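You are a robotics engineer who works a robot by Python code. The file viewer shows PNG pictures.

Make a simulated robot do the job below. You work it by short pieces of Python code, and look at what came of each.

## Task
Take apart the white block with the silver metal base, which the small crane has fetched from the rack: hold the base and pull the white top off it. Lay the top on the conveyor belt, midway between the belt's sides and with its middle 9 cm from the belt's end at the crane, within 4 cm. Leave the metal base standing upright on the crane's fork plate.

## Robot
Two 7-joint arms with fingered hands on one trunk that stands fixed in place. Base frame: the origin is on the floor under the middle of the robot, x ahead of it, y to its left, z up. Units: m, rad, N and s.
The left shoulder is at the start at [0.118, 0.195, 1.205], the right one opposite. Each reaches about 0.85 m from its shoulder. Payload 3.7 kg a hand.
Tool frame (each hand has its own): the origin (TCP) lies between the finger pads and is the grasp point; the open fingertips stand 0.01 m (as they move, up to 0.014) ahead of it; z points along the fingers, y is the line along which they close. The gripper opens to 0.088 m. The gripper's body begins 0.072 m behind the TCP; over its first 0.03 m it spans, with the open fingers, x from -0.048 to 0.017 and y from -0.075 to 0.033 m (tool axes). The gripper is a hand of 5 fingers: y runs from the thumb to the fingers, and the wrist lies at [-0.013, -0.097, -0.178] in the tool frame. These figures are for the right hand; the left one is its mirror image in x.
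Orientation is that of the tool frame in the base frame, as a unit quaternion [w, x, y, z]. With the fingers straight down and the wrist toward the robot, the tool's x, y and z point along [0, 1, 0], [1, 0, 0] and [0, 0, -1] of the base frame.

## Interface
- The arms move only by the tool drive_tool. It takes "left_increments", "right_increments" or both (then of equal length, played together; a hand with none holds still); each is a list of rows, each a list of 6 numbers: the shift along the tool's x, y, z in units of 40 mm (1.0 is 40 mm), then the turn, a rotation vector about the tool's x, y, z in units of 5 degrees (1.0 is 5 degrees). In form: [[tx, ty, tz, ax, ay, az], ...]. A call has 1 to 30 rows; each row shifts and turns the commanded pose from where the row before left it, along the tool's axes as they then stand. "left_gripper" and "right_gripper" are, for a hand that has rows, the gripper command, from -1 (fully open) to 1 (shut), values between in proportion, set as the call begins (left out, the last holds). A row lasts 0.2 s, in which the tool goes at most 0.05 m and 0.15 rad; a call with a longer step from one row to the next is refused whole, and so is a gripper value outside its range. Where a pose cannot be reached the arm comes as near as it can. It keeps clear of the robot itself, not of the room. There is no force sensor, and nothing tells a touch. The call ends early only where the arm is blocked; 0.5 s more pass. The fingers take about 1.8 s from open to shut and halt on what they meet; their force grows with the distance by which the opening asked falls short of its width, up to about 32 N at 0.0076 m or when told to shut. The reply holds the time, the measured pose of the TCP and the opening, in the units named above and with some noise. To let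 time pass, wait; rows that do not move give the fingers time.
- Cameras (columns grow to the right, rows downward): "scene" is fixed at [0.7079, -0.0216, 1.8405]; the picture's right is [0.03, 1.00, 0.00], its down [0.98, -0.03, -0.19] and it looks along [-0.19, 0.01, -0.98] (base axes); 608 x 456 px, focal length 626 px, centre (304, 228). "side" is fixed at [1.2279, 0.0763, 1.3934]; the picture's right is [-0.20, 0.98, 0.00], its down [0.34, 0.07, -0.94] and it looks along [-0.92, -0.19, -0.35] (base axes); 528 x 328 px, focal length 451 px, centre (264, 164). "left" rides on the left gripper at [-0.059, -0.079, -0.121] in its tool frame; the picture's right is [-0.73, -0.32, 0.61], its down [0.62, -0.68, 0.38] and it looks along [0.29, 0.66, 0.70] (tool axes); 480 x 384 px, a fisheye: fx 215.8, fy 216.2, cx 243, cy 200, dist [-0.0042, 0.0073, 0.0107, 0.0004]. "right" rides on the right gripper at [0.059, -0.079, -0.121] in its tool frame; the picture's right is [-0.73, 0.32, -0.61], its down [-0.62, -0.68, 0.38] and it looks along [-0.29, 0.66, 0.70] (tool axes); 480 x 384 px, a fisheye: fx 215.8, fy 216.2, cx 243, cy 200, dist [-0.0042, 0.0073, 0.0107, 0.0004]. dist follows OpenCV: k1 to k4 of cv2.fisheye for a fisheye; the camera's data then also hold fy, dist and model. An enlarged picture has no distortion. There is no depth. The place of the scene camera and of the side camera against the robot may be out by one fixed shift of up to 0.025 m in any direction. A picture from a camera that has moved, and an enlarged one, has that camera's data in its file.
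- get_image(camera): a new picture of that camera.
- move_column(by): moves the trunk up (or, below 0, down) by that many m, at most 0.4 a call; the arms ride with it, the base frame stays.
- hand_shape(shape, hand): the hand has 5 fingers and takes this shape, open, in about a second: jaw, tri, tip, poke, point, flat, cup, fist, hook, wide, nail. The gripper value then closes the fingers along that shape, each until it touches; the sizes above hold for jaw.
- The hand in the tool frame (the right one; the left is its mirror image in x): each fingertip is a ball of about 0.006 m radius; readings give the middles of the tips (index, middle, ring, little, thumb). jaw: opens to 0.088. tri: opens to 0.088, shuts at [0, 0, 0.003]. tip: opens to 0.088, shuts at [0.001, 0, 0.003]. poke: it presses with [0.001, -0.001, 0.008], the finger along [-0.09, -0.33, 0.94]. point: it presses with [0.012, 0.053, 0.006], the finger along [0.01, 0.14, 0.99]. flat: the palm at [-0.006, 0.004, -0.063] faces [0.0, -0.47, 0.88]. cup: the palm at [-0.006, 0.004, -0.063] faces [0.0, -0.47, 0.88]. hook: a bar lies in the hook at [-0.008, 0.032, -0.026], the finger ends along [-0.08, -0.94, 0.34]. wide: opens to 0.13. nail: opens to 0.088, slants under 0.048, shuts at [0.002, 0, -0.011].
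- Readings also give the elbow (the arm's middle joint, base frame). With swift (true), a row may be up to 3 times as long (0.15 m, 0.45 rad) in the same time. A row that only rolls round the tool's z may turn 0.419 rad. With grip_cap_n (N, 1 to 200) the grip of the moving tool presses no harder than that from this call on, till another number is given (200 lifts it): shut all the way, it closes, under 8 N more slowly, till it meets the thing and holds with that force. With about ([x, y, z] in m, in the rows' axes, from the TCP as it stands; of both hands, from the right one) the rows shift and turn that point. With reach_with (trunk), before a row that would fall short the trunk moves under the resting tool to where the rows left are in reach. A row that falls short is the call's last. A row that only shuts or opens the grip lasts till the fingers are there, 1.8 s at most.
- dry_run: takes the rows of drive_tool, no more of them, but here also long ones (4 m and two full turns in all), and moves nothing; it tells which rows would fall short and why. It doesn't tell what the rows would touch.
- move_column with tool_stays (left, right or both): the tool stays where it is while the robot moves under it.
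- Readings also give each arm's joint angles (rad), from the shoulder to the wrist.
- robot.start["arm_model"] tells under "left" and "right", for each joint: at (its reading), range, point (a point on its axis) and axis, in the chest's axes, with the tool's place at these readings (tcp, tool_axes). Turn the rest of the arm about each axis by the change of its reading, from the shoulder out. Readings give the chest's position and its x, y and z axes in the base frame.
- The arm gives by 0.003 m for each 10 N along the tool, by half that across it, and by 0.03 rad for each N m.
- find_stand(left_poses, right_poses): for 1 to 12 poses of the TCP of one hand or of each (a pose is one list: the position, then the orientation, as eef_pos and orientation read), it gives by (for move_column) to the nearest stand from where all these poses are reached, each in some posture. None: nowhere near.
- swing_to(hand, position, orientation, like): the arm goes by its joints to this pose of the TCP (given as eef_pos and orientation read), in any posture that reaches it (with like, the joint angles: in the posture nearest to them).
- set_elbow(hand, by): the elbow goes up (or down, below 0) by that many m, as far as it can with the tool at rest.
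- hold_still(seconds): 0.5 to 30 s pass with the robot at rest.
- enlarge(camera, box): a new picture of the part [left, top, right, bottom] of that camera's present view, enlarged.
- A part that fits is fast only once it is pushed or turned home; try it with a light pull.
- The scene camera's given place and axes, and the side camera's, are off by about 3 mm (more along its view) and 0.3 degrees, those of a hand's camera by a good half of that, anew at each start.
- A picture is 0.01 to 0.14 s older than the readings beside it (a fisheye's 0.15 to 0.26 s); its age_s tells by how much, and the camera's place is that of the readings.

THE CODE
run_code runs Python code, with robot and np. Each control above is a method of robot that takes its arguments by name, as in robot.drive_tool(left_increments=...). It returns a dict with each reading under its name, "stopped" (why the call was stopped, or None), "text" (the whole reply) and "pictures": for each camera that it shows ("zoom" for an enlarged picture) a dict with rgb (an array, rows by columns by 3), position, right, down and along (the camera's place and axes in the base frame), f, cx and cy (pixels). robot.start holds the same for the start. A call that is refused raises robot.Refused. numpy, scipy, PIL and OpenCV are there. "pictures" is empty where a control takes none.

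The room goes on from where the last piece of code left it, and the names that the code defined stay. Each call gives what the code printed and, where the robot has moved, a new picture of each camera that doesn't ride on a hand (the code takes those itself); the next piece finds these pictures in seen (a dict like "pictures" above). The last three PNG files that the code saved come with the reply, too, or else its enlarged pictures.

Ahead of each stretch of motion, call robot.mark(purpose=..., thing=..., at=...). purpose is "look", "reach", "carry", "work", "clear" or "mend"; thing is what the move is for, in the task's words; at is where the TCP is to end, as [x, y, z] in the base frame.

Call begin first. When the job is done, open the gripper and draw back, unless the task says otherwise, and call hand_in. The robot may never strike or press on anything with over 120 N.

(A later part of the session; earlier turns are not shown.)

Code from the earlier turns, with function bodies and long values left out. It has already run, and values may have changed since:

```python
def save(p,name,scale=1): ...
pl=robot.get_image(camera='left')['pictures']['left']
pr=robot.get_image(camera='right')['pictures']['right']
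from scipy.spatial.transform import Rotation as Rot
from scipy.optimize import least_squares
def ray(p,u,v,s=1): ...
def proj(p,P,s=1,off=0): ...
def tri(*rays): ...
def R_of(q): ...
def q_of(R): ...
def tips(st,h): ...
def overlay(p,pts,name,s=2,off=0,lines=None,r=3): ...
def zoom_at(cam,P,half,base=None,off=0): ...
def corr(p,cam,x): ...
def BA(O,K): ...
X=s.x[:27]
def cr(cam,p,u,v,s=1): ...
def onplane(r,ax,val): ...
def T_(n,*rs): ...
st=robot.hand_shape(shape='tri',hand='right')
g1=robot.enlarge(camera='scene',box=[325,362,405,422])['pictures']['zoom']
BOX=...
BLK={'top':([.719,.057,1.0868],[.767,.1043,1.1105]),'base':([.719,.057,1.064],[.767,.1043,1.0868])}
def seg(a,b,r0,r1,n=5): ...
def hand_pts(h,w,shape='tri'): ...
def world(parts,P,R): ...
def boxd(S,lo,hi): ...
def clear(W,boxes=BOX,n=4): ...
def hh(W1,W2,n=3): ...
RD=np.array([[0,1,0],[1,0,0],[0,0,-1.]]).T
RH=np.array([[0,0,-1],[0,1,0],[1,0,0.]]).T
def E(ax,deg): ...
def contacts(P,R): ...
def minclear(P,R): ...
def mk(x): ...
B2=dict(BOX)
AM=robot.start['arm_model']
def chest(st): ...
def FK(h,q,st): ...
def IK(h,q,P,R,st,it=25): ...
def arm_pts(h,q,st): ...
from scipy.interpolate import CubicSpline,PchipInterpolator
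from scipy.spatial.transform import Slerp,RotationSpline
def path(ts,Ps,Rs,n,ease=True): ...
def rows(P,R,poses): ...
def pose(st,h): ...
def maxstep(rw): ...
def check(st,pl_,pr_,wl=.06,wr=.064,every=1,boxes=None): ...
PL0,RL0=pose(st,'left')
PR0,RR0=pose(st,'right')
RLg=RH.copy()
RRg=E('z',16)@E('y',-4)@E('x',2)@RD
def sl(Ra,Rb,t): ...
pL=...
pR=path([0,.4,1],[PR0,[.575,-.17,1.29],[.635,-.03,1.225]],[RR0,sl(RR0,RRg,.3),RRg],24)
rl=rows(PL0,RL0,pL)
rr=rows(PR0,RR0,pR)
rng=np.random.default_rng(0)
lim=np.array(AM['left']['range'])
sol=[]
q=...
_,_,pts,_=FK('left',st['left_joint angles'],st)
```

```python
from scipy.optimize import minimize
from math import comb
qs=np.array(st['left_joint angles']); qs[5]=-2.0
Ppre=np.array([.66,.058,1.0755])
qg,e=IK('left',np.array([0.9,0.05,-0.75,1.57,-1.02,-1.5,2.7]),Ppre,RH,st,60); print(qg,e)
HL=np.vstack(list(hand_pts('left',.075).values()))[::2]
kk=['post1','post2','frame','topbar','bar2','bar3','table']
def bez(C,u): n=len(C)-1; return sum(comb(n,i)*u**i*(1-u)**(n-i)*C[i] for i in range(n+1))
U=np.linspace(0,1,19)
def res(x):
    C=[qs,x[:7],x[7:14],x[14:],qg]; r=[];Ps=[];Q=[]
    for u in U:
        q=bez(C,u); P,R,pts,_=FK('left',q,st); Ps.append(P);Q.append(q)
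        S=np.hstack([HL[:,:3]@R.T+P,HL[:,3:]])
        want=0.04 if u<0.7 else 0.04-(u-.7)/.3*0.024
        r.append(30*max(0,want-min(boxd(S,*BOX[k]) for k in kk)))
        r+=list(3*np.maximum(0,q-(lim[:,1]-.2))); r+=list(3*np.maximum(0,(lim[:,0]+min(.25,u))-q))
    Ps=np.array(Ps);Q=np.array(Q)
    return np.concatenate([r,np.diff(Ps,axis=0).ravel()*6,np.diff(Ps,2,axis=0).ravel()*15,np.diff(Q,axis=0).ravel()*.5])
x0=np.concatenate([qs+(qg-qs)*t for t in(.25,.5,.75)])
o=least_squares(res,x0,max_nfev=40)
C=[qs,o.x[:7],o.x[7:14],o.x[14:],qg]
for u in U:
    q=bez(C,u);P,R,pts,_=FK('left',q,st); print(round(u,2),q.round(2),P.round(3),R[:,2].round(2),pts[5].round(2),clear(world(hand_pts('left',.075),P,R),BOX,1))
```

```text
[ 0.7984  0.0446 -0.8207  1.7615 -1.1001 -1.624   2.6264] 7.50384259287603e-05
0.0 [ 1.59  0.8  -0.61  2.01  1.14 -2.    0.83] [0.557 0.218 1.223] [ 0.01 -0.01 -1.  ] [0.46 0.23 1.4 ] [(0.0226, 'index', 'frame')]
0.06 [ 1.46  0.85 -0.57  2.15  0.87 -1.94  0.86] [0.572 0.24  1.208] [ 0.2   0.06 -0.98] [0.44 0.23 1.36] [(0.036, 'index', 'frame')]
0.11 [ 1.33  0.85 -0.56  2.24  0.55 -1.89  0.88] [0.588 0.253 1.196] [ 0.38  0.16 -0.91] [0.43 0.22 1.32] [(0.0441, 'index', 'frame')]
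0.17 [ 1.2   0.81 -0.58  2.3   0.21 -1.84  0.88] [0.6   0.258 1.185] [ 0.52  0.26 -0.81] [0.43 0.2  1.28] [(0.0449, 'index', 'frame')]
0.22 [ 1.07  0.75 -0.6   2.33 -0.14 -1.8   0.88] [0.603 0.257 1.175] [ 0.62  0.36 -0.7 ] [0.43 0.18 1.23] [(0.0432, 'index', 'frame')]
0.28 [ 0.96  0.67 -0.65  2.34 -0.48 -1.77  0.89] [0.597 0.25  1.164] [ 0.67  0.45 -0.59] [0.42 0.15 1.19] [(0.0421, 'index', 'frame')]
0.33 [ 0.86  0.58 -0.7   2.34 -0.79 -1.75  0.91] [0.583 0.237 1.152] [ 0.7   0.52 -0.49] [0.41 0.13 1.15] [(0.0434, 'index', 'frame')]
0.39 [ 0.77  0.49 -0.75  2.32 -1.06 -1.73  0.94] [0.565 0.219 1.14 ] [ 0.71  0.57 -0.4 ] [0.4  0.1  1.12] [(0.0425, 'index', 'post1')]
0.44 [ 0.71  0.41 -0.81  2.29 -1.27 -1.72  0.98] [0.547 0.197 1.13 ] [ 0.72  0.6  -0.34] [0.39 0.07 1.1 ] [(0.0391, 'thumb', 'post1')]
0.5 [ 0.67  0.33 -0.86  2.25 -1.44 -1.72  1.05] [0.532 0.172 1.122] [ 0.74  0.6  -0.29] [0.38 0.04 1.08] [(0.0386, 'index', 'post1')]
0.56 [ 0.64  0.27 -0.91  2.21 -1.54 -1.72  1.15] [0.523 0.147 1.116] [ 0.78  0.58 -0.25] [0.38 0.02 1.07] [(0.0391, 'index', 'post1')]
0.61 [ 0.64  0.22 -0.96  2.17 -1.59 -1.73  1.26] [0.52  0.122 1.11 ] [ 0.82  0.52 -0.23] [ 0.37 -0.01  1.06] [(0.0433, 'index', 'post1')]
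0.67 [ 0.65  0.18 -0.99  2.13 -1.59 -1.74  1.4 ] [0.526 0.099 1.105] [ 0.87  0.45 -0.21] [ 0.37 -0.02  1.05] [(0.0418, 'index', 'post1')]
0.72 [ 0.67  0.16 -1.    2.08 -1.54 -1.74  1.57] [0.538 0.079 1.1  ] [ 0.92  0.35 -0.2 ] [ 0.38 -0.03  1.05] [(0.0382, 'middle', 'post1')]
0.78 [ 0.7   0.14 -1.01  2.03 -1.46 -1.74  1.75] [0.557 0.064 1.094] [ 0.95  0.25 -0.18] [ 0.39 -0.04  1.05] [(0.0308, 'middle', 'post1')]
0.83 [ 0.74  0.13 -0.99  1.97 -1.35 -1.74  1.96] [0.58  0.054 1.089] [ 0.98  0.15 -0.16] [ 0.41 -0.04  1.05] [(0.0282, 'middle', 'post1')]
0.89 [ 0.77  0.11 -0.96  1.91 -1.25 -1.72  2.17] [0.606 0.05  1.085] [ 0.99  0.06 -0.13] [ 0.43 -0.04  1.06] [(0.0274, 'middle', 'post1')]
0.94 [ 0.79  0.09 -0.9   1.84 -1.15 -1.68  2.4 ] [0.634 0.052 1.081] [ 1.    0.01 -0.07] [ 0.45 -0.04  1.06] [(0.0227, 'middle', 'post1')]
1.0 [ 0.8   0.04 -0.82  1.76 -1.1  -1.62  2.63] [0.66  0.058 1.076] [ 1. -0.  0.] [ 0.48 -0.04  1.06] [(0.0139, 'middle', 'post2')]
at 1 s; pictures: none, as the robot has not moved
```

```python
uu=np.linspace(0,1,200); FP=[FK('left',bez(C,u),st)[:2] for u in uu]
d0=PL0-FP[0][0]; dR0=Rot.from_matrix(RL0@FP[0][1].T).as_rotvec()
FP=[(p+d0*(1-u),Rot.from_rotvec(dR0*(1-u)).as_matrix()@r) for (p,r),u in zip(FP,uu)]
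def resample(FP,n,ease=.3):
    ds=[0]+[max(np.linalg.norm(FP[i+1][0]-FP[i][0])/.05,np.linalg.norm(Rot.from_matrix(FP[i][1].T@FP[i+1][1]).as_rotvec())/.15) for i in range(len(FP)-1)]
    s=np.cumsum(ds); s/=s[-1]; u=np.arange(1,n+1)/n; u=(1-ease)*u+ease*(u*u*(3-2*u)); u[-1]=1
    Pm=np.array([f[0] for f in FP]); S=Slerp(s,Rot.from_matrix(np.array([f[1] for f in FP])))
    return [(np.array([np.interp(t,s,Pm[:,k]) for k in range(3)]),S(t).as_matrix()) for t in u]
pL=resample(FP,26)
pR=path([0,.4,1],[PR0,[.575,-.17,1.295],[.63,-.04,1.235]],[RR0,sl(RR0,RRg,.3),RRg],26)
q=check(st,pL,pR,every=2); print(q)
rl=rows(PL0,RL0,pL); rr=rows(PR0,RR0,pR); print(maxstep(rl),maxstep(rr))
print(robot.dry_run(left_increments=rl,right_increments=rr)['text'])
```

```text
0  l [0.561 0.229 1.218] e0.000 el[0.35 0.43 1.17] q6 -1.97 (0.0331, 'index', 'frame') (0.1285, 'fore', 'post1') r [ 0.558 -0.216  1.308] e0.000 el[ 0.36 -0.42  1.26] q6 2.01 (0.1805, 'middle', 'duct') (0.2952, 'fore', 'duct') (0.27, 'upper', 'upper')
2  l [0.573 0.245 1.206] e0.000 el[0.34 0.44 1.16] q6 -1.90 (0.0414, 'index', 'frame') (0.1202, 'fore', 'post1') r [ 0.56  -0.211  1.307] e0.000 el[ 0.37 -0.41  1.26] q6 2.00 (0.1759, 'middle', 'duct') (0.2922, 'fore', 'duct') (0.27, 'upper', 'upper')
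4  l [0.588 0.256 1.195] e0.000 el[0.32 0.45 1.15] q6 -1.82 (0.0468, 'index', 'frame') (0.1085, 'fore', 'post1') r [ 0.562 -0.204  1.306] e0.000 el[ 0.37 -0.41  1.26] q6 1.99 (0.1693, 'middle', 'duct') (0.2877, 'fore', 'duct') (0.27, 'upper', 'upper')
6  l [0.6   0.261 1.184] e0.000 el[0.32 0.45 1.13] q6 -1.79 (0.0468, 'index', 'frame') (0.1015, 'fore', 'post1') r [ 0.566 -0.195  1.303] e0.000 el[ 0.37 -0.41  1.26] q6 1.97 (0.1608, 'middle', 'duct') (0.2815, 'fore', 'duct') (0.27, 'upper', 'upper')
8  l [0.6   0.256 1.17 ] e0.000 el[0.32 0.44 1.11] q6 -1.85 (0.0442, 'index', 'frame') (0.1001, 'fore', 'post1') r [ 0.57  -0.183  1.299] e0.000 el[ 0.38 -0.4   1.26] q6 1.96 (0.1506, 'middle', 'duct') (0.2736, 'fore', 'duct') (0.27, 'upper', 'upper')
10  l [0.58  0.236 1.15 ] e0.000 el[0.31 0.38 1.  ] q6 -1.82 (0.0446, 'palm', 'post1') (0.1108, 'fore', 'post1') r [ 0.575 -0.169  1.295] e0.000 el[ 0.38 -0.39  1.25] q6 1.93 (0.1392, 'middle', 'duct') (0.2646, 'fore', 'duct') (0.27, 'upper', 'upper')
12  l [0.537 0.183 1.125] e0.000 el[0.31 0.33 0.97] q6 -1.94 (0.0384, 'thumb', 'post1') (0.1492, 'fore', 'post1') r [ 0.581 -0.154  1.289] e0.000 el[ 0.39 -0.38  1.25] q6 1.91 (0.127, 'middle', 'duct') (0.2539, 'fore', 'duct') (0.2504, 'cam', 'thumb')
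14  l [0.521 0.118 1.109] e0.000 el[0.32 0.27 0.95] q6 -1.98 (0.0431, 'index', 'post1') (0.1726, 'fore', 'post1') r [ 0.589 -0.136  1.282] e0.000 el[ 0.4  -0.38  1.25] q6 1.88 (0.1146, 'middle', 'duct') (0.2415, 'fore', 'duct') (0.2155, 'cam', 'thumb')
16  l [0.539 0.079 1.1  ] e0.000 el[0.32 0.25 0.94] q6 -1.95 (0.0395, 'middle', 'post1') (0.1718, 'fore', 'post1') r [ 0.597 -0.117  1.273] e0.000 el[ 0.4  -0.36  1.24] q6 1.84 (0.1037, 'middle', 'duct') (0.2283, 'fore', 'duct') (0.1896, 'cam', 'thumb')
18  l [0.568 0.059 1.092] e0.000 el[0.32 0.23 0.94] q6 -1.88 (0.0342, 'middle', 'post1') (0.1626, 'fore', 'post1') r [ 0.605 -0.097  1.264] e0.000 el[ 0.41 -0.35  1.24] q6 1.81 (0.0953, 'middle', 'duct') (0.2151, 'fore', 'duct') (0.1642, 'cam', 'thumb')
20  l [0.599 0.051 1.086] e0.000 el[0.32 0.22 0.94] q6 -1.81 (0.0314, 'middle', 'post1') (0.1496, 'fore', 'post1') r [ 0.614 -0.078  1.254] e0.000 el[ 0.42 -0.34  1.24] q6 1.77 (0.0873, 'middle', 'duct') (0.2029, 'fore', 'duct') (0.1373, 'cam', 'thumb')
22  l [0.627 0.051 1.082] e0.000 el[0.32 0.21 0.94] q6 -1.75 (0.0268, 'middle', 'post1') (0.1355, 'fore', 'post1') r [ 0.621 -0.06   1.245] e0.000 el[ 0.42 -0.33  1.23] q6 1.74 (0.0799, 'middle', 'duct') (0.1925, 'fore', 'duct') (0.1127, 'cam', 'thumb')
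24  l [0.65  0.055 1.078] e0.000 el[0.32 0.2  0.94] q6 -1.69 (0.0214, 'middle', 'post2') (0.1224, 'fore', 'post1') r [ 0.627 -0.046  1.238] e0.000 el[ 0.43 -0.32  1.23] q6 1.71 (0.0756, 'middle', 'duct') (0.184, 'fore', 'duct') (0.0945, 'cam', 'thumb')
25  l [0.66  0.058 1.076] e0.000 el[0.32 0.2  0.94] q6 -1.67 (0.0176, 'middle', 'post2') (0.1169, 'fore', 'post1') r [ 0.63  -0.04   1.235] e0.000 el[ 0.43 -0.32  1.23] q6 1.69 (0.0748, 'middle', 'duct') (0.1806, 'fore', 'duct') (0.0884, 'cam', 'thumb')
{'left': array([ 0.8364,  0.0783, -0.8689,  1.7615, -1.0569, -1.6721,  2.6522]), 'right': array([ 1.816 ,  0.4505, -0.9585,  1.6918, -2.0414,  1.6931, -2.3495])}
(np.float64(0.04196561457613919), np.float64(0.13325793887702295)) (np.float64(0.011721451145226741), np.float64(0.015466561273629456))
every row is in reach
left fingertips at the last pose, as now bent (base frame): [[0.66, 0.107, 1.08], [0.661, 0.108, 1.066], [0.658, 0.108, 1.052], [0.642, 0.106, 1.039], [0.659, 0.008, 1.075]]
right fingertips at the last pose, as now bent (base frame): [[0.674, -0.02, 1.236], [0.679, -0.033, 1.235], [0.625, -0.064, 1.276], [0.628, -0.074, 1.28], [0.581, -0.054, 1.23]]
at 1 s; pictures: scene, side
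```

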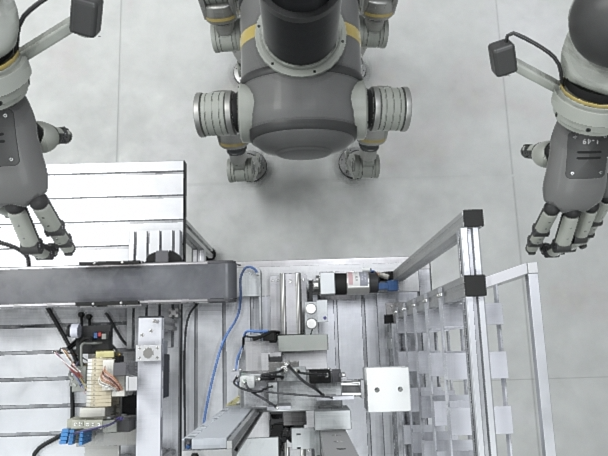

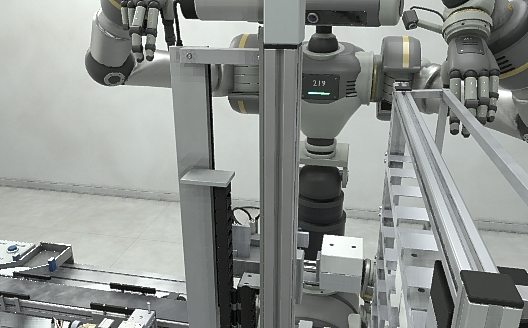

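```python
robot.mark(purpose='reach',thing='metal base',at=[0.66,0.058,1.0755])
st=robot.hand_shape(shape='tri',hand='left')
st=robot.drive_tool(left_increments=rl,right_increments=rr,left_gripper=-0.3,right_gripper=-0.5)
print(st['text'])
CMD={'left':pL[-1],'right':pR[-1]}
def err(st):
    for h in CMD:
        P,R=pose(st,h); print(h,'pos',P,'err',(P-CMD[h][0]),'rot',np.degrees(Rot.from_matrix(R@CMD[h][1].T).as_rotvec()).round(2),'w',st[h+'_width'])
err(st)
pl2=robot.get_image(camera='left')['pictures']['left']; save(pl2,'l.png',2)
pr2=robot.get_image(camera='right')['pictures']['right']; save(pr2,'r.png',2)
```

```text
time_s: 7.5
left_eef_pos: [0.6592, 0.0569, 1.0753]
left_orientation: [0.707, 0.001, 0.707, 0.001]
left_width: 0.0571
left_shape: tri
left_fingertips: [[-0.007, 0.0352, 0.0026], [0.0071, 0.0349, 0.003], [0.0216, -0.0063, -0.0476], [0.0311, -0.0069, -0.0524], [-0.0003, -0.0352, 0.0037]]
left_joint angles: [0.766, 0.01, -0.78, 1.758, -1.141, -1.58, 2.604]
left_elbow: [0.3048, 0.177, 0.9278]
right_eef_pos: [0.6288, -0.0428, 1.2337]
right_orientation: [0.006, 0.6, 0.799, 0.038]
right_width: 0.0644
right_shape: tri
right_fingertips: [[0.0073, 0.0388, 0.004], [-0.0066, 0.0389, 0.0029], [-0.021, -0.006, -0.0463], [-0.031, -0.0072, -0.0525], [0.0003, -0.0391, 0.0024]]
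right_joint angles: [1.958, 0.531, -1.168, 1.696, -1.906, 1.545, -2.292]
right_elbow: [0.4145, -0.3392, 1.2645]
left joints allow a turn about the tool's z of: [5.061, -1.222]
right joints allow a turn about the tool's z of: [2.269, -0.524]
trunk travel left (down, up): [-0.225, 0.19]
chest position: [0.0995, -0.0007, 1.2099]
chest axes: [[0.9734, 0.0, -0.2292], [0.0, 1.0, -0.0001], [0.2292, 0.0001, 0.9734]]
left pos [0.6592 0.0569 1.0753] err [-0.0008 -0.0011 -0.0002] rot [0.15 0.01 0.01] w 0.0571
right pos [ 0.6288 -0.0428  1.2337] err [-0.0012 -0.0028 -0.0013] rot [0.04 0.12 0.13] w 0.0644
at 8 s; pictures: scene, side, l.png, r.png
```

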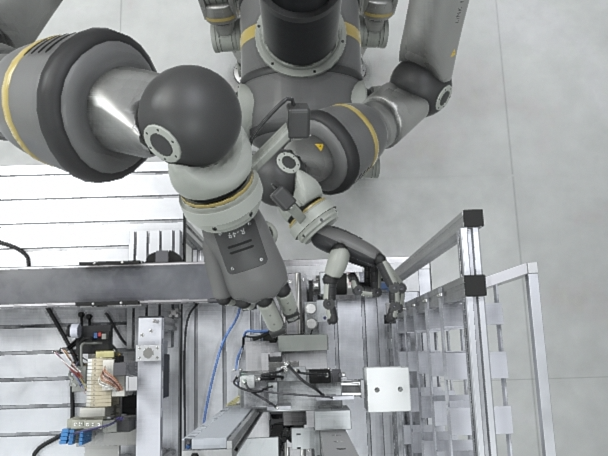

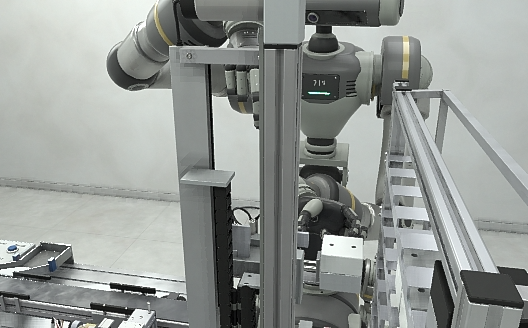

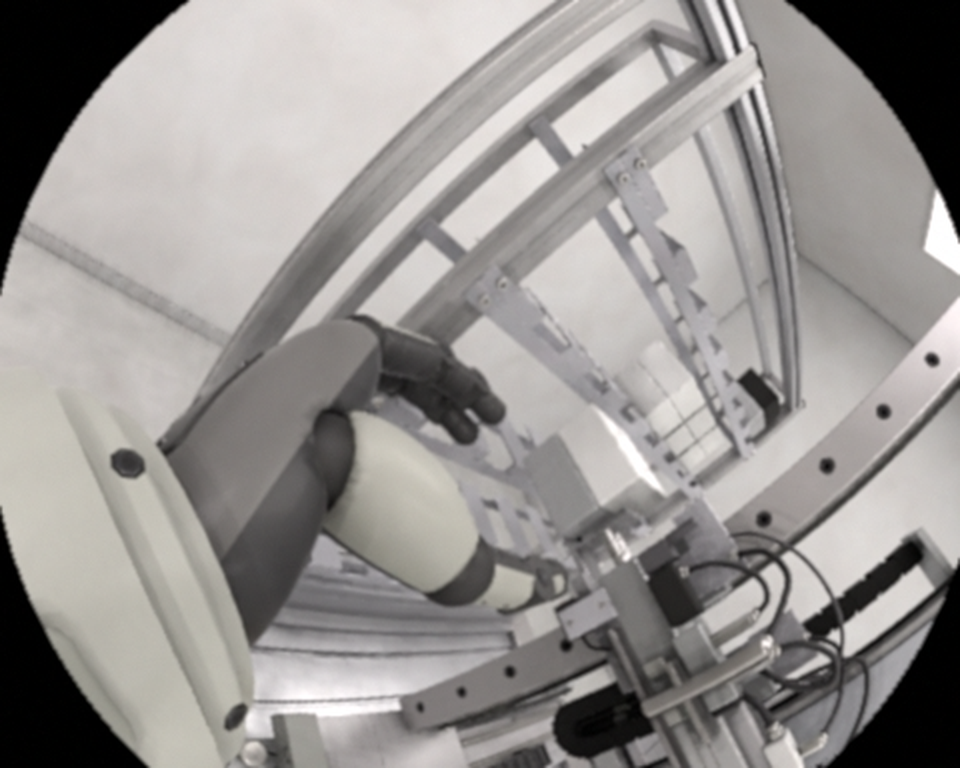

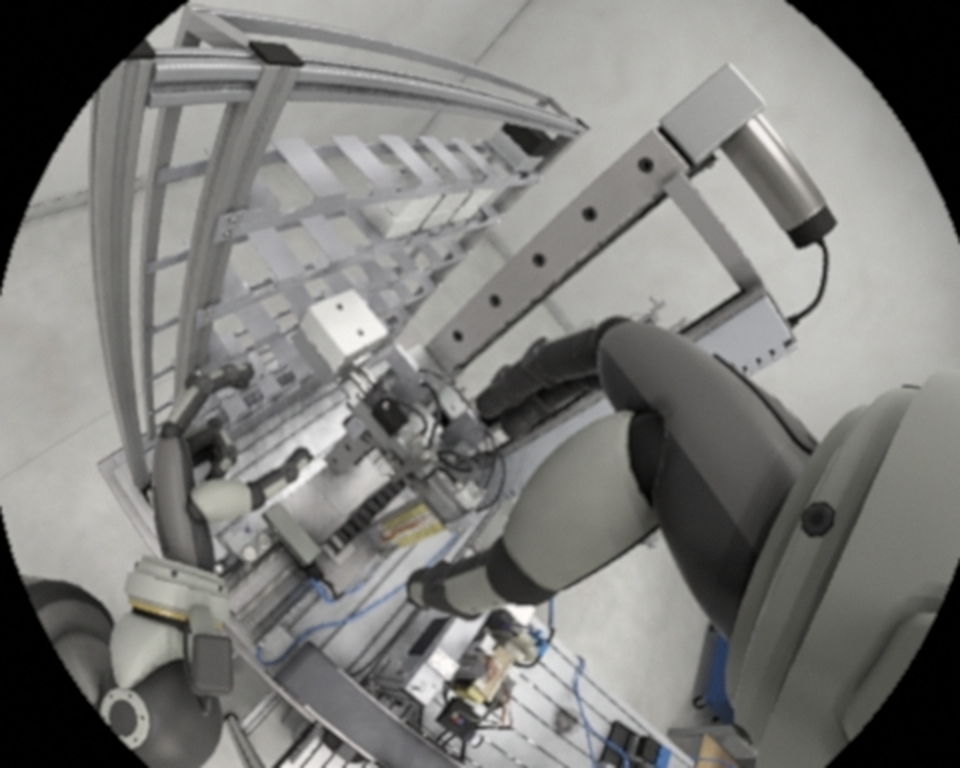

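```python
def boxlines(lo,hi):
    lo=np.array(lo);hi=np.array(hi);L=[]
    for ax in range(3):
        o=[i for i in range(3) if i!=ax]
        for a_ in(0,1):
            for b_ in(0,1):
                p=lo.copy(); p[o[0]]=(lo,hi)[a_][o[0]]; p[o[1]]=(lo,hi)[b_][o[1]]; q=p.copy(); q[ax]=hi[ax]
                L.append(np.linspace(p,q,6))
    return L
LB=boxlines(*BLK['top'])+boxlines(*BLK['base'])
h1=robot.enlarge(camera='scene',box=[290,270,430,420])['pictures']['zoom']; overlay(corr(h1,'scene',X),tips(st,'left'),'a.png',2,lines=LB)
h2=robot.enlarge(camera='side',box=[280,190,400,300])['pictures']['zoom']; overlay(corr(h2,'side',X),tips(st,'left'),'b.png',2.4,lines=LB)
h3=robot.enlarge(camera='left',box=[215,175,345,315])['pictures']['zoom']; overlay(h3,tips(st,'left'),'c.png',2,lines=LB)
```

```text
at 8 s; pictures: a.png, b.png, c.png
```

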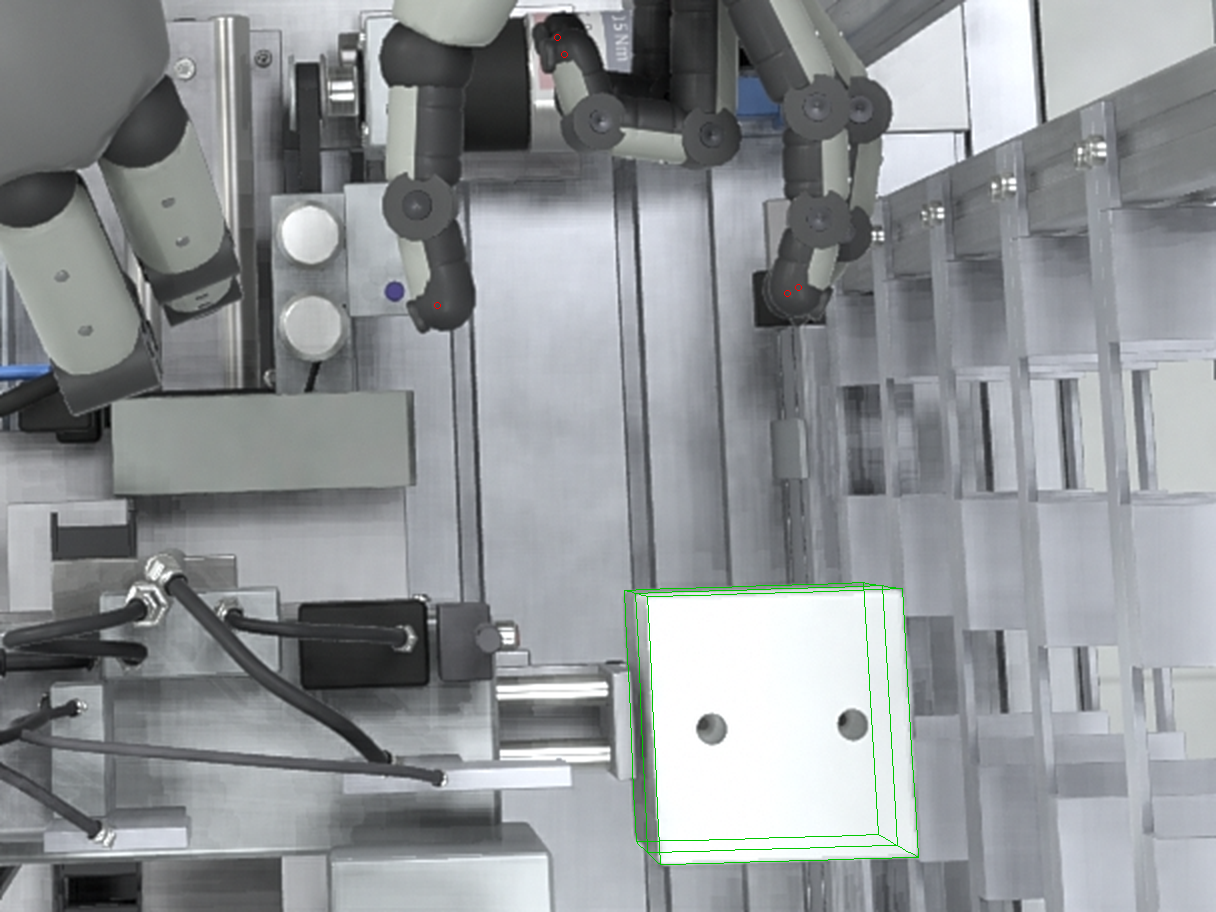

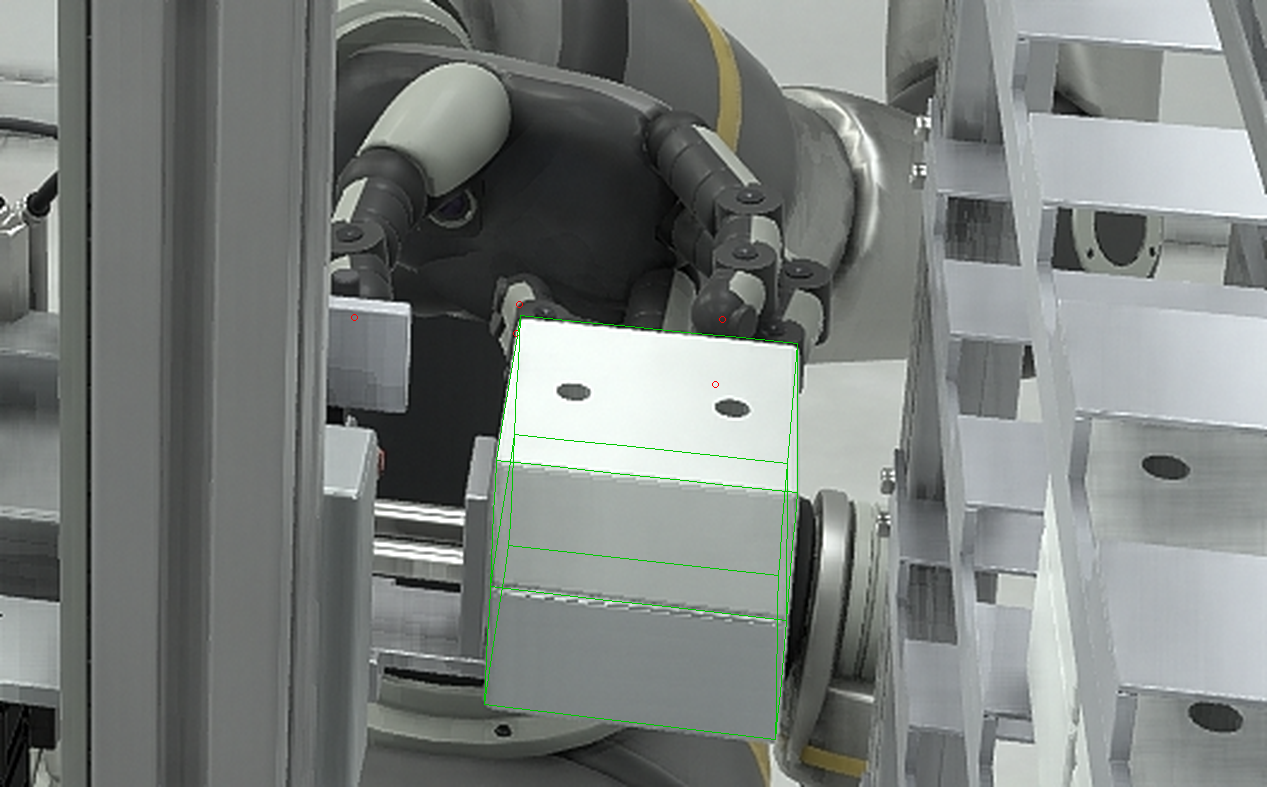

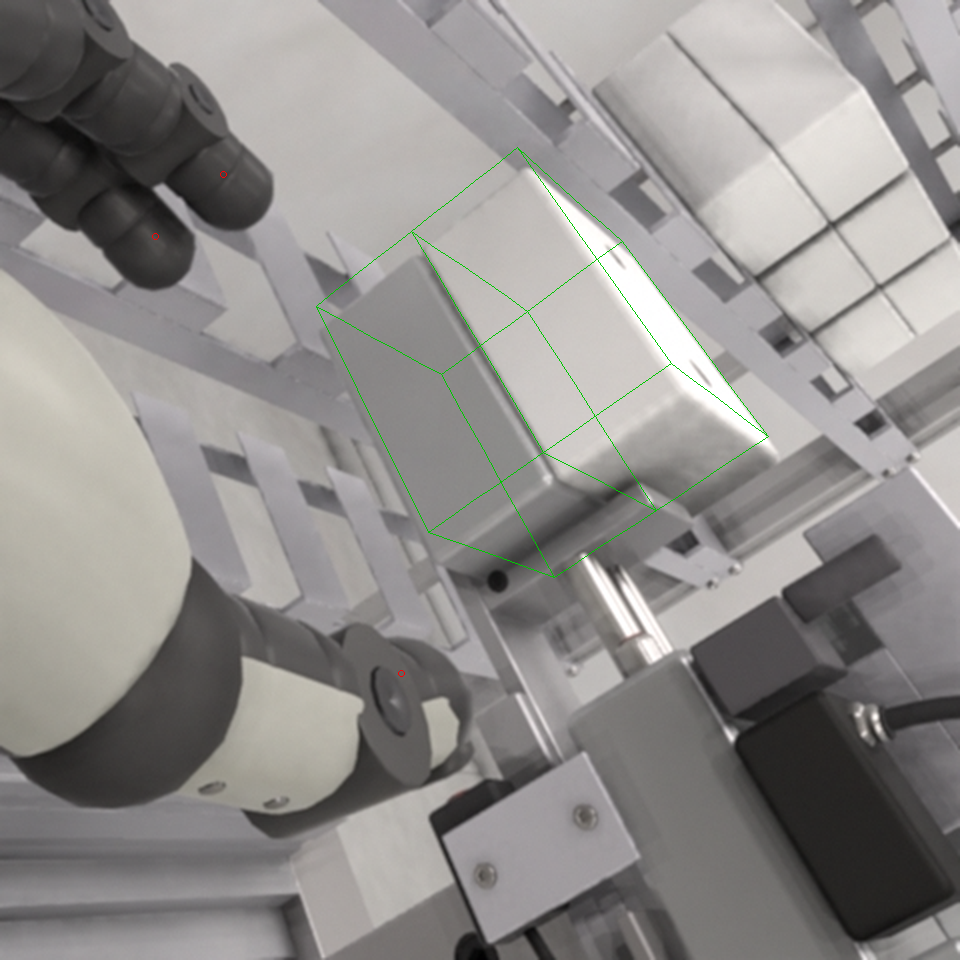

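```python
Pl,Rl=pose(st,'left')
for n,(u1,v1,u2,v2) in dict(iPIP=(749,198,815,105),iDIP=(744,254,818,217),mPIP=(799,270,860,107),tIP=(348,234,418,206),itip=(722,310,797,289)).items():
    P,e=tri(cr('side',h2,u1,v1,2.4),cr('scene',h1,u2,v2,2)); print(n,P,Rl.T@(P-Pl),round(e[0],4))
print(tips(st,'left'))
for n,(u,v,z) in dict(thumb_in=(475,300,1.0755),thumb_front=(445,331,1.0755),thumb_out=(405,315,1.0755),tIP_out=(384,206,1.078),idx_in=(768,289,1.083),idx_front=(797,319,1.083),mPIP_out=(892,107,1.072),mDIP_out=(871,232,1.07),ringPIP=(711,137,1.062),ringDIP=(596,121,1.06),ringPIPfront=(711,168,1.062)).items():
    P=onplane(cr('scene',h1,u,v,2),2,z); print(n,P,Rl.T@(P-Pl))
print('base near edge',onplane(cr('scene',g1,520,72,1.8),2,1.064),'pusher near',onplane(cr('scene',g1,510,255,1.8),2,1.094),onplane(cr('scene',g1,480,237,1.8),2,1.064))
print('base -y face',onplane(cr('scene',g1,514,90,1.8),2,1.065),onplane(cr('scene',g1,540,90,1.8),2,1.087),'sensor',onplane(cr('scene',g1,280,170,1.8),2,1.0825))
```

```text
iPIP [0.627  0.096  1.0912] [-0.0158  0.0391 -0.0322] 0.0
iDIP [0.6486 0.0955 1.0899] [-0.0145  0.0386 -0.0106] 0.0001
mPIP [0.6262 0.107  1.0758] [-0.0003  0.0501 -0.033 ] 0.0002
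tIP [0.6438 0.0179 1.0836] [-0.0084 -0.039  -0.0154] 0.0003
itip [0.6621 0.0916 1.0845] [-0.0091  0.0348  0.0029] 0.0002
[[0.6618 0.0921 1.0824]
 [0.6622 0.0918 1.0683]
 [0.6116 0.0507 1.0537]
 [0.6068 0.0501 1.0442]
 [0.6629 0.0217 1.0755]]
thumb_in [0.662  0.029  1.0755] [-0.0003 -0.0279  0.0028]
thumb_front [0.6679 0.0229 1.0755] [-0.0003 -0.034   0.0087]
thumb_out [0.6645 0.0151 1.0755] [-0.0003 -0.0418  0.0053]
tIP_out [0.6432 0.0117 1.078 ] [-0.0028 -0.0452 -0.016 ]
idx_in [0.6619 0.086  1.083 ] [-0.0076  0.0291  0.0027]
idx_front [0.6678 0.0913 1.083 ] [-0.0076  0.0344  0.0086]
mPIP_out [0.626  0.1142 1.072 ] [ 0.0035  0.0573 -0.0332]
mDIP_out [0.6506 0.1088 1.07  ] [ 0.0054  0.0519 -0.0086]
ringPIP [0.6301 0.0788 1.062 ] [ 0.0134  0.0219 -0.0291]
ringDIP [0.626  0.0559 1.06  ] [ 0.0153 -0.0011 -0.0332]
ringPIPfront [0.6363 0.0785 1.062 ] [ 0.0134  0.0216 -0.0229]
base near edge [0.7193 0.0574 1.064 ] pusher near [0.7335 0.0531 1.094 ] [0.7333 0.0532 1.064 ]
base -y face [0.7208 0.0567 1.065 ] [0.7202 0.0569 1.087 ] sensor [0.7264 0.0348 1.0825]
at 8 s; pictures: none, as the robot has not moved
```

```python
def hand_pts(h,w,shape='tri'):
    d=(0.087-w)/2; k=d/0.015
    parts={}
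    def fing(n,pts,rs):
        parts[n]=np.vstack([seg(pts[i],pts[i+1],rs[i],rs[i+1],7) for i in range(len(pts)-1)])
    fing('index',[[.0094,.0245,-.068],[.008,.038+.001*k,-.032],[.0072,.0443-.0057*k,-.011],[.007,.0495-d,.003]],[.009,.0075,.0068,.006])
    fing('middle',[[-.0087,.027,-.0687],[-.008,.0524-.0023*k,-.0357+.0027*k],[-.008,.054-.009*k,-.0109+.002*k],[-.0073,.0495-d,.003]],[.009,.0078,.007,.006])
    fing('ring',[[-.028,.021,-.0695],[-.027,.022,-.0295],[-.023,-.001,-.033],[-.0215,-.0063,-.0476]],[.009,.0075,.007,.006])
    fing('little',[[-.043,.013,-.070],[-.042,.014,-.037],[-.035,-.002,-.039],[-.031,-.007,-.0524]],[.008,.007,.006,.0055])
    fing('thumb',[[0,-.04,-.085],[0,-.04+.2*d,-.058],[0,-.043+.35*d,-.043],[0,-.0463+.0073*k,-.0158],[0,-.0502+d,.0033]],[.016,.016,.0095,.0075,.0063])
    parts['palm']=np.vstack([seg([x,.018,-.075],[x*.6-.005,-.035,-.10],.014,.02) for x in(.005,-.012,-.035)])
    parts['flange']=seg([-.013,-.05,-.116],[-.013,-.07,-.142],.032,.037,3)
    parts['wrist']=np.array([[-.013,-.097,-.178,.055]])
    parts['cam']=np.vstack([[[.0643,-.09,-.1338,.019]],seg([.01,-.06,-.13],[.06,-.088,-.133],.006,.006)])
    if h=='left':
        for k in parts: parts[k]=parts[k]*[-1,1,1,1]
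    return parts
ALL=dict(BOX); ALL.update(BLK)
wp=[(.670,.059,2),(.683,.063,4),(.695,.069,6),(.704,.075,6),(.711,.079,4.5),(.717,.080,2.5),(.7205,.080,1),(.7228,.080,0)]
for x,y,yw in wp:
    print(x,y,clear(world(hand_pts('left',.057),np.array([x,y+.0006,1.0754]),E('z',yw)@RH),ALL,5))
```

```text
0.67 0.059 [(0.0127, 'middle', 'post2'), (0.0184, 'middle', 'pscrew2'), (0.019, 'middle', 'bar3'), (0.024, 'index', 'post2'), (0.0269, 'index', 'bar2')]
0.683 0.063 [(0.0099, 'middle', 'post2'), (0.0159, 'thumb', 'cables'), (0.0162, 'middle', 'pscrew2'), (0.0172, 'middle', 'bar3'), (0.0211, 'index', 'post2')]
0.695 0.069 [(0.0053, 'middle', 'post2'), (0.0132, 'thumb', 'cables'), (0.0132, 'thumb', 'slide'), (0.0145, 'middle', 'bar3'), (0.015, 'thumb', 'sensor')]
0.704 0.075 [(0.0043, 'middle', 'post2'), (0.0077, 'thumb', 'sensor'), (0.009, 'thumb', 'slide'), (0.0107, 'index', 'base'), (0.0107, 'middle', 'base')]
0.711 0.079 [(0.0045, 'middle', 'post2'), (0.0059, 'thumb', 'sensor'), (0.0061, 'thumb', 'base'), (0.0066, 'index', 'base'), (0.0066, 'middle', 'base')]
0.717 0.08 [(0.0049, 'index', 'base'), (0.0049, 'middle', 'base'), (0.005, 'thumb', 'sensor'), (0.0051, 'thumb', 'base'), (0.0058, 'index', 'top')]
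0.7205 0.08 [(0.0042, 'thumb', 'sensor'), (0.0043, 'thumb', 'rods'), (0.0046, 'thumb', 'pusher'), (0.0048, 'index', 'base'), (0.0048, 'middle', 'base')]
0.7228 0.08 [(0.0026, 'thumb', 'rods'), (0.0033, 'thumb', 'pusher'), (0.0038, 'thumb', 'sensor'), (0.0048, 'index', 'base'), (0.0048, 'middle', 'base')]
at 8 s; pictures: none, as the robot has not moved
```

```python
robot.mark(purpose='reach',thing='metal base',at=[0.7228,0.080,1.0745])
CMD={h:pose(st,h) for h in('left','right')}
def go(left=None,right=None,**kw):
    global st
    args={}
    for h,pp in(('left',left),('right',right)):
        if pp: args[h+'_increments']=rows(*CMD[h],pp)
    st=robot.drive_tool(**args,**kw)
    for h,pp in(('left',left),('right',right)):
        if pp: CMD[h]=pp[-1]
    print('t',st['time_s'],'stopped',st['stopped']); err(st)
    extra=[l for l in st['text'].split('\n') if not l.startswith(('time_s','left_','right_','trunk','chest','left joints','right joints'))]
    print(extra)
    for h,pp in(('left',left),('right',right)):
        if pp: print(h,st[h+'_fingertips'],st[h+'_joint angles'])
    return st
go(left=[(np.array([x,y,1.0745]),E('z',yw)@RH) for x,y,yw in [(.666,.0578,1),(.676,.0605,3),(.687,.0645,4.7),(.697,.070,6),(.705,.0755,6),(.711,.079,4.5)]])
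def look(hn='left'):
    global h1,h2,h3
    h1=robot.enlarge(camera='scene',box=[335,330,435,420])['pictures']['zoom']; overlay(corr(h1,'scene',X),tips(st,hn),'a.png',2,lines=LB)
    h2=robot.enlarge(camera='side',box=[295,215,395,300])['pictures']['zoom']; overlay(corr(h2,'side',X),tips(st,hn),'b.png',2.4,lines=LB)
    h3=robot.enlarge(camera='left',box=[215,175,345,315])['pictures']['zoom']; overlay(h3,tips(st,hn),'c.png',2)
look()
```

```text
t 9.2 stopped None
left pos [0.7093 0.0808 1.0741] err [-0.0017  0.0018 -0.0004] rot [-0.17  0.07  0.04] w 0.0571
right pos [ 0.6289 -0.0428  1.2336] err [ 0.0001  0.     -0.0001] rot [-0.07 -0.09 -0.  ] w 0.0644
[]
left [[-0.007, 0.0352, 0.0026], [0.0071, 0.0349, 0.003], [0.0216, -0.0063, -0.0476], [0.0311, -0.0069, -0.0524], [-0.0003, -0.0352, 0.0037]] [0.897, 0.023, -0.764, 1.553, -1.07, -1.593, 2.71]
at 9 s; pictures: scene, side, a.png, b.png, c.png
```

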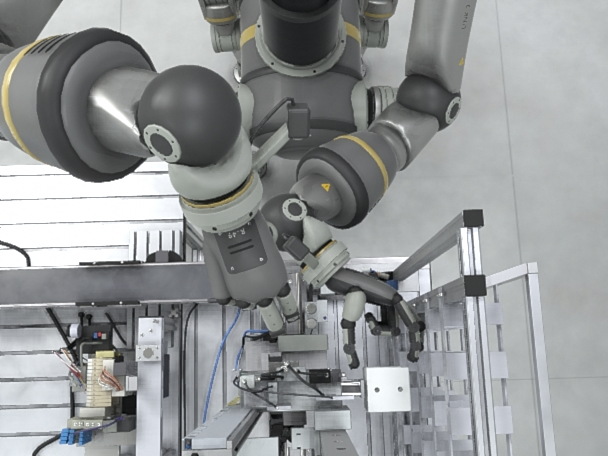

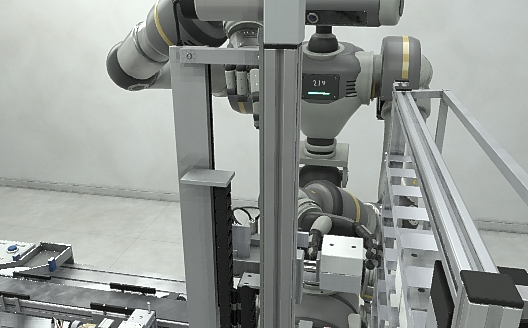

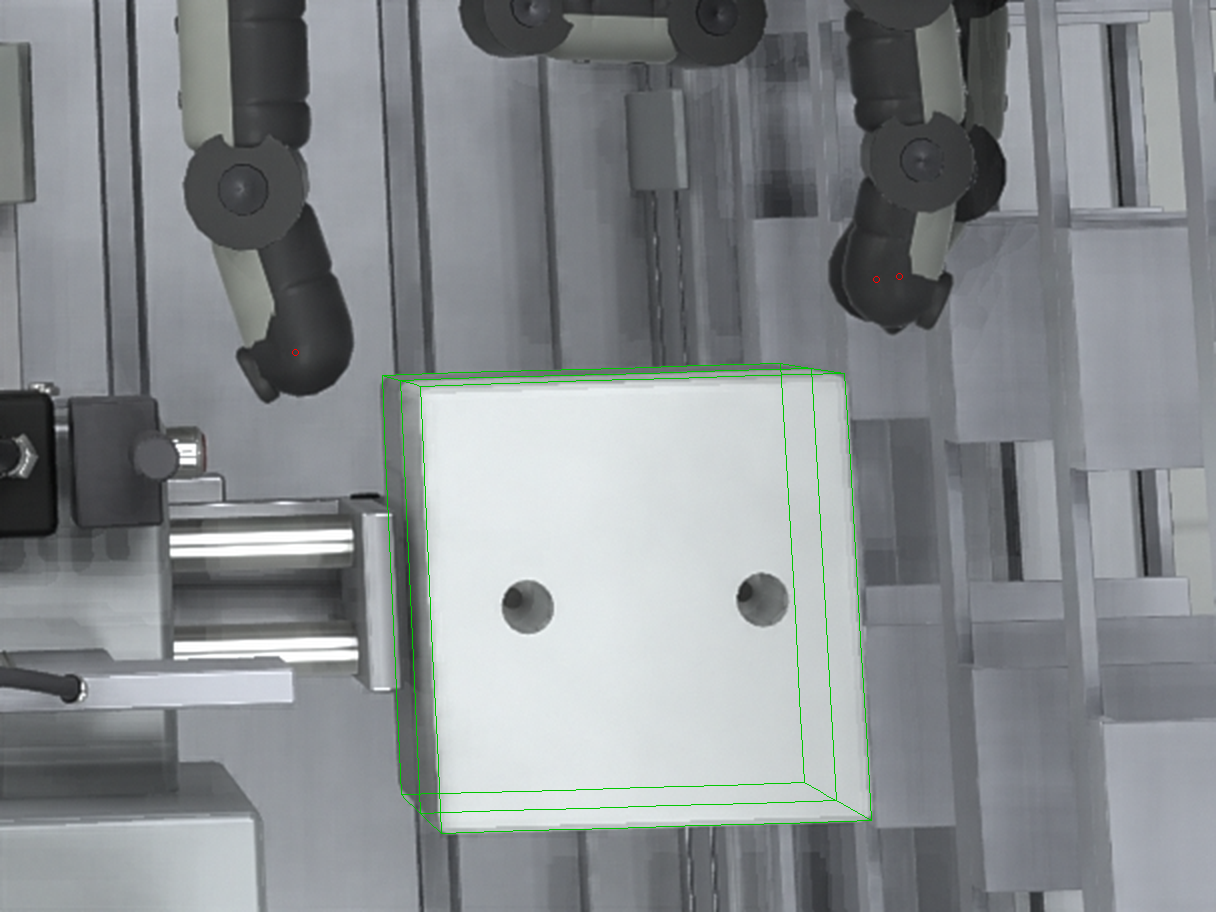

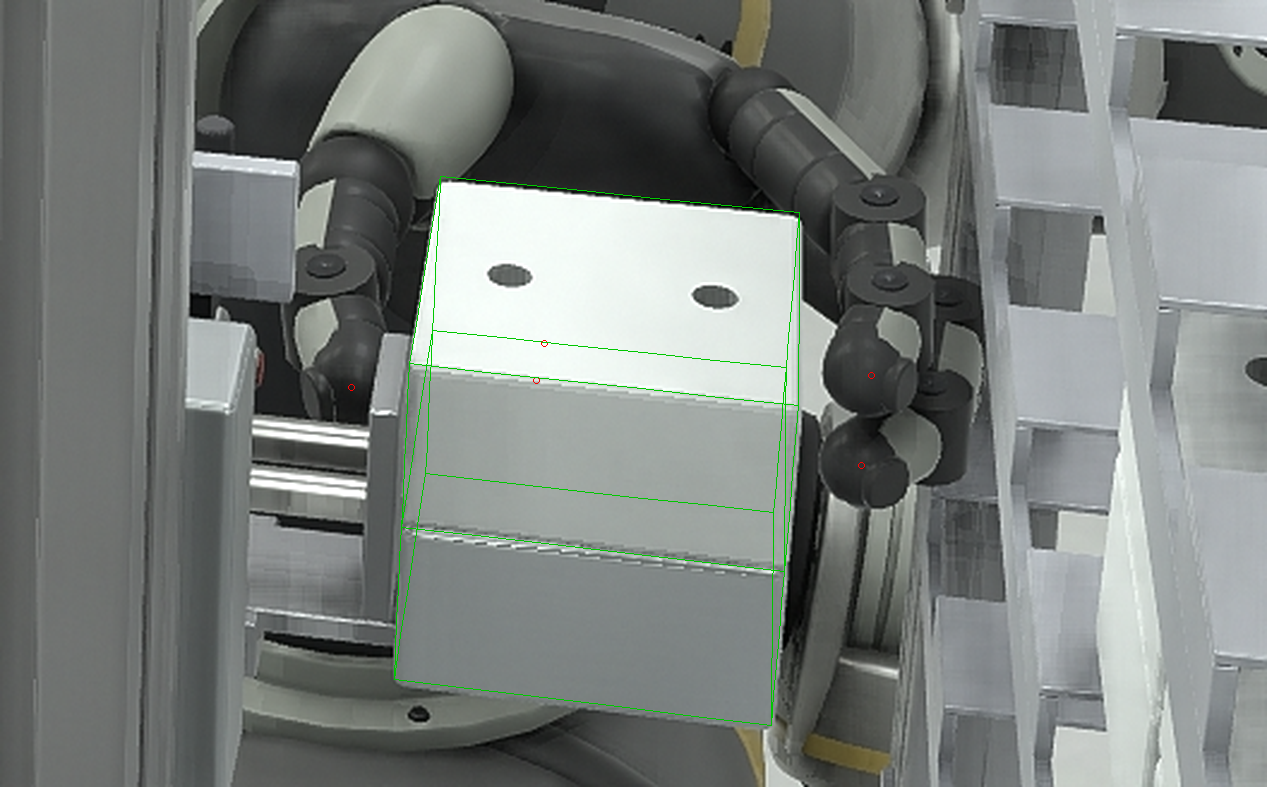

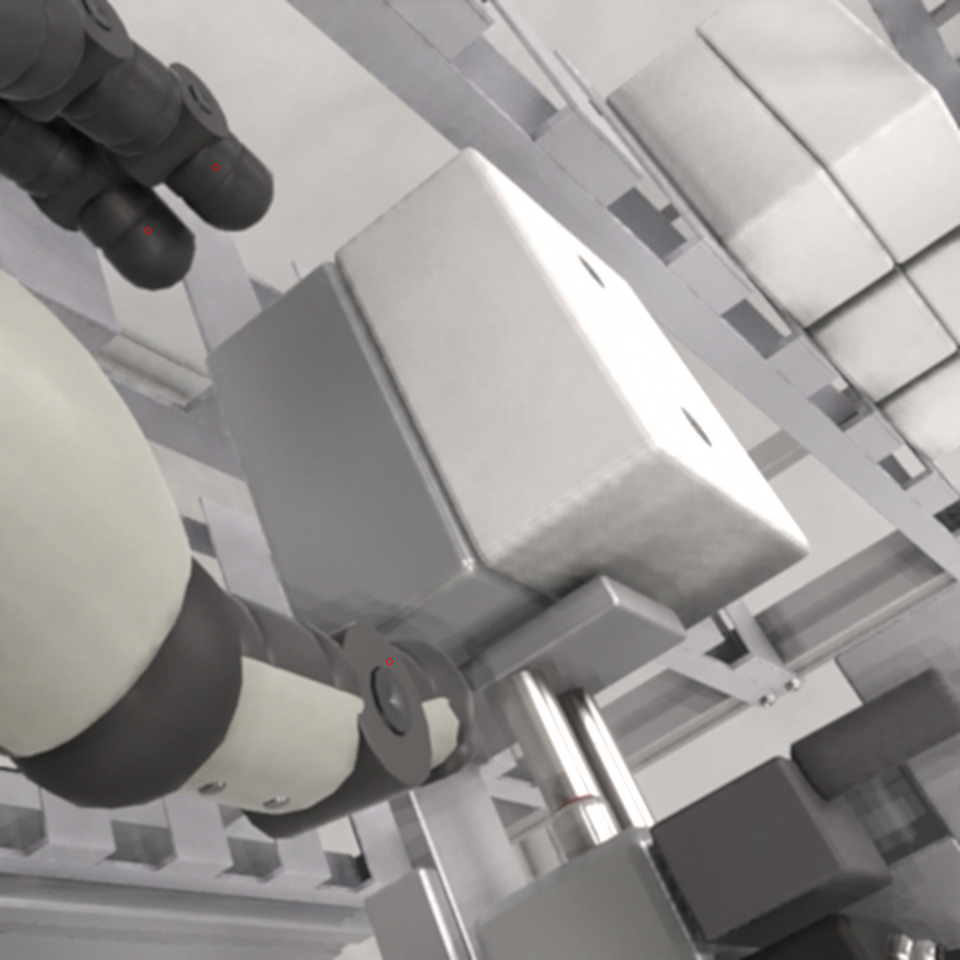

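```python
r=robot.get_image(camera='left'); print(r.keys()); print(r['text'])
def tcp_from_cam(p,h):
    Rc=np.array([p['right'],p['down'],p['along']]).T
    p0={'left':pl,'right':pr}[h]; P0,R0=pose(robot.start,h)
    Rc0=np.array([p0['right'],p0['down'],p0['along']]).T
    R=Rc@Rc0.T@R0; return np.array(p['position'])-R@(R0.T@(np.array(p0['position'])-P0)),R
print(tcp_from_cam(r['pictures']['left'],'left')[0])
for n,(u1,v1,u2,v2) in dict(iDIP=(889,279,922,160),tIP=(326,265,243,188),itip=(868,370,893,277),mtip=(861,463,877,277),ttip=(350,378,302,345)).items():
    P,e=tri(cr('side',h2,u1,v1,2.4),cr('scene',h1,u2,v2,2)); print(n,P,round(e[0],4))
print(tips(st,'left'))
```

```text
dict_keys(['stopped', 'text', 'taken', 'pictures'])
taken
[0.7086 0.0817 1.0734]
iDIP [0.6959 0.1181 1.0887] 0.0001
tIP [0.6968 0.0402 1.0822] 0.0
itip [0.7091 0.1154 1.0818] 0.0002
mtip [0.7093 0.1157 1.0672] 0.0
ttip [0.715  0.0462 1.0755] 0.0005
[[0.7091 0.1161 1.081 ]
 [0.7095 0.1158 1.0669]
 [0.6623 0.0707 1.0526]
 [0.6576 0.0697 1.0431]
 [0.7158 0.046  1.0745]]
at 9 s; pictures: none, as the robot has not moved
```

```python
go(left=[(np.array([x,y,z]),E('z',yw)@RH) for x,y,z,yw in [(.716,.079,1.0747,3),(.7205,.079,1.075,1.3),(.7235,.079,1.075,0.2),(.724,.079,1.075,0)]])
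look()
print(tcp_from_cam(robot.get_image(camera='left')['pictures']['left'],'left')[0]); print(tips(st,'left'))
```

```text
t 10.1 stopped None
left pos [0.7221 0.08   1.0741] err [-0.0019  0.001  -0.0009] rot [-0.16  0.08  0.16] w 0.0571
right pos [ 0.6288 -0.0426  1.2336] err [ 0.      0.0002 -0.0001] rot [-0.07 -0.09 -0.  ] w 0.0644
[]
left [[-0.007, 0.0352, 0.0026], [0.0071, 0.0349, 0.003], [0.0216, -0.0063, -0.0476], [0.0311, -0.0069, -0.0524], [-0.0003, -0.0352, 0.0037]] [0.901, 0.051, -0.754, 1.559, -1.014, -1.504, 2.712]
[0.7233 0.0816 1.0724]
[[0.7246 0.1152 1.081 ]
 [0.725  0.1149 1.0669]
 [0.6745 0.0735 1.0526]
 [0.6697 0.0729 1.0431]
 [0.7259 0.0448 1.0745]]
at 10 s; pictures: scene, side, a.png, b.png, c.png
```

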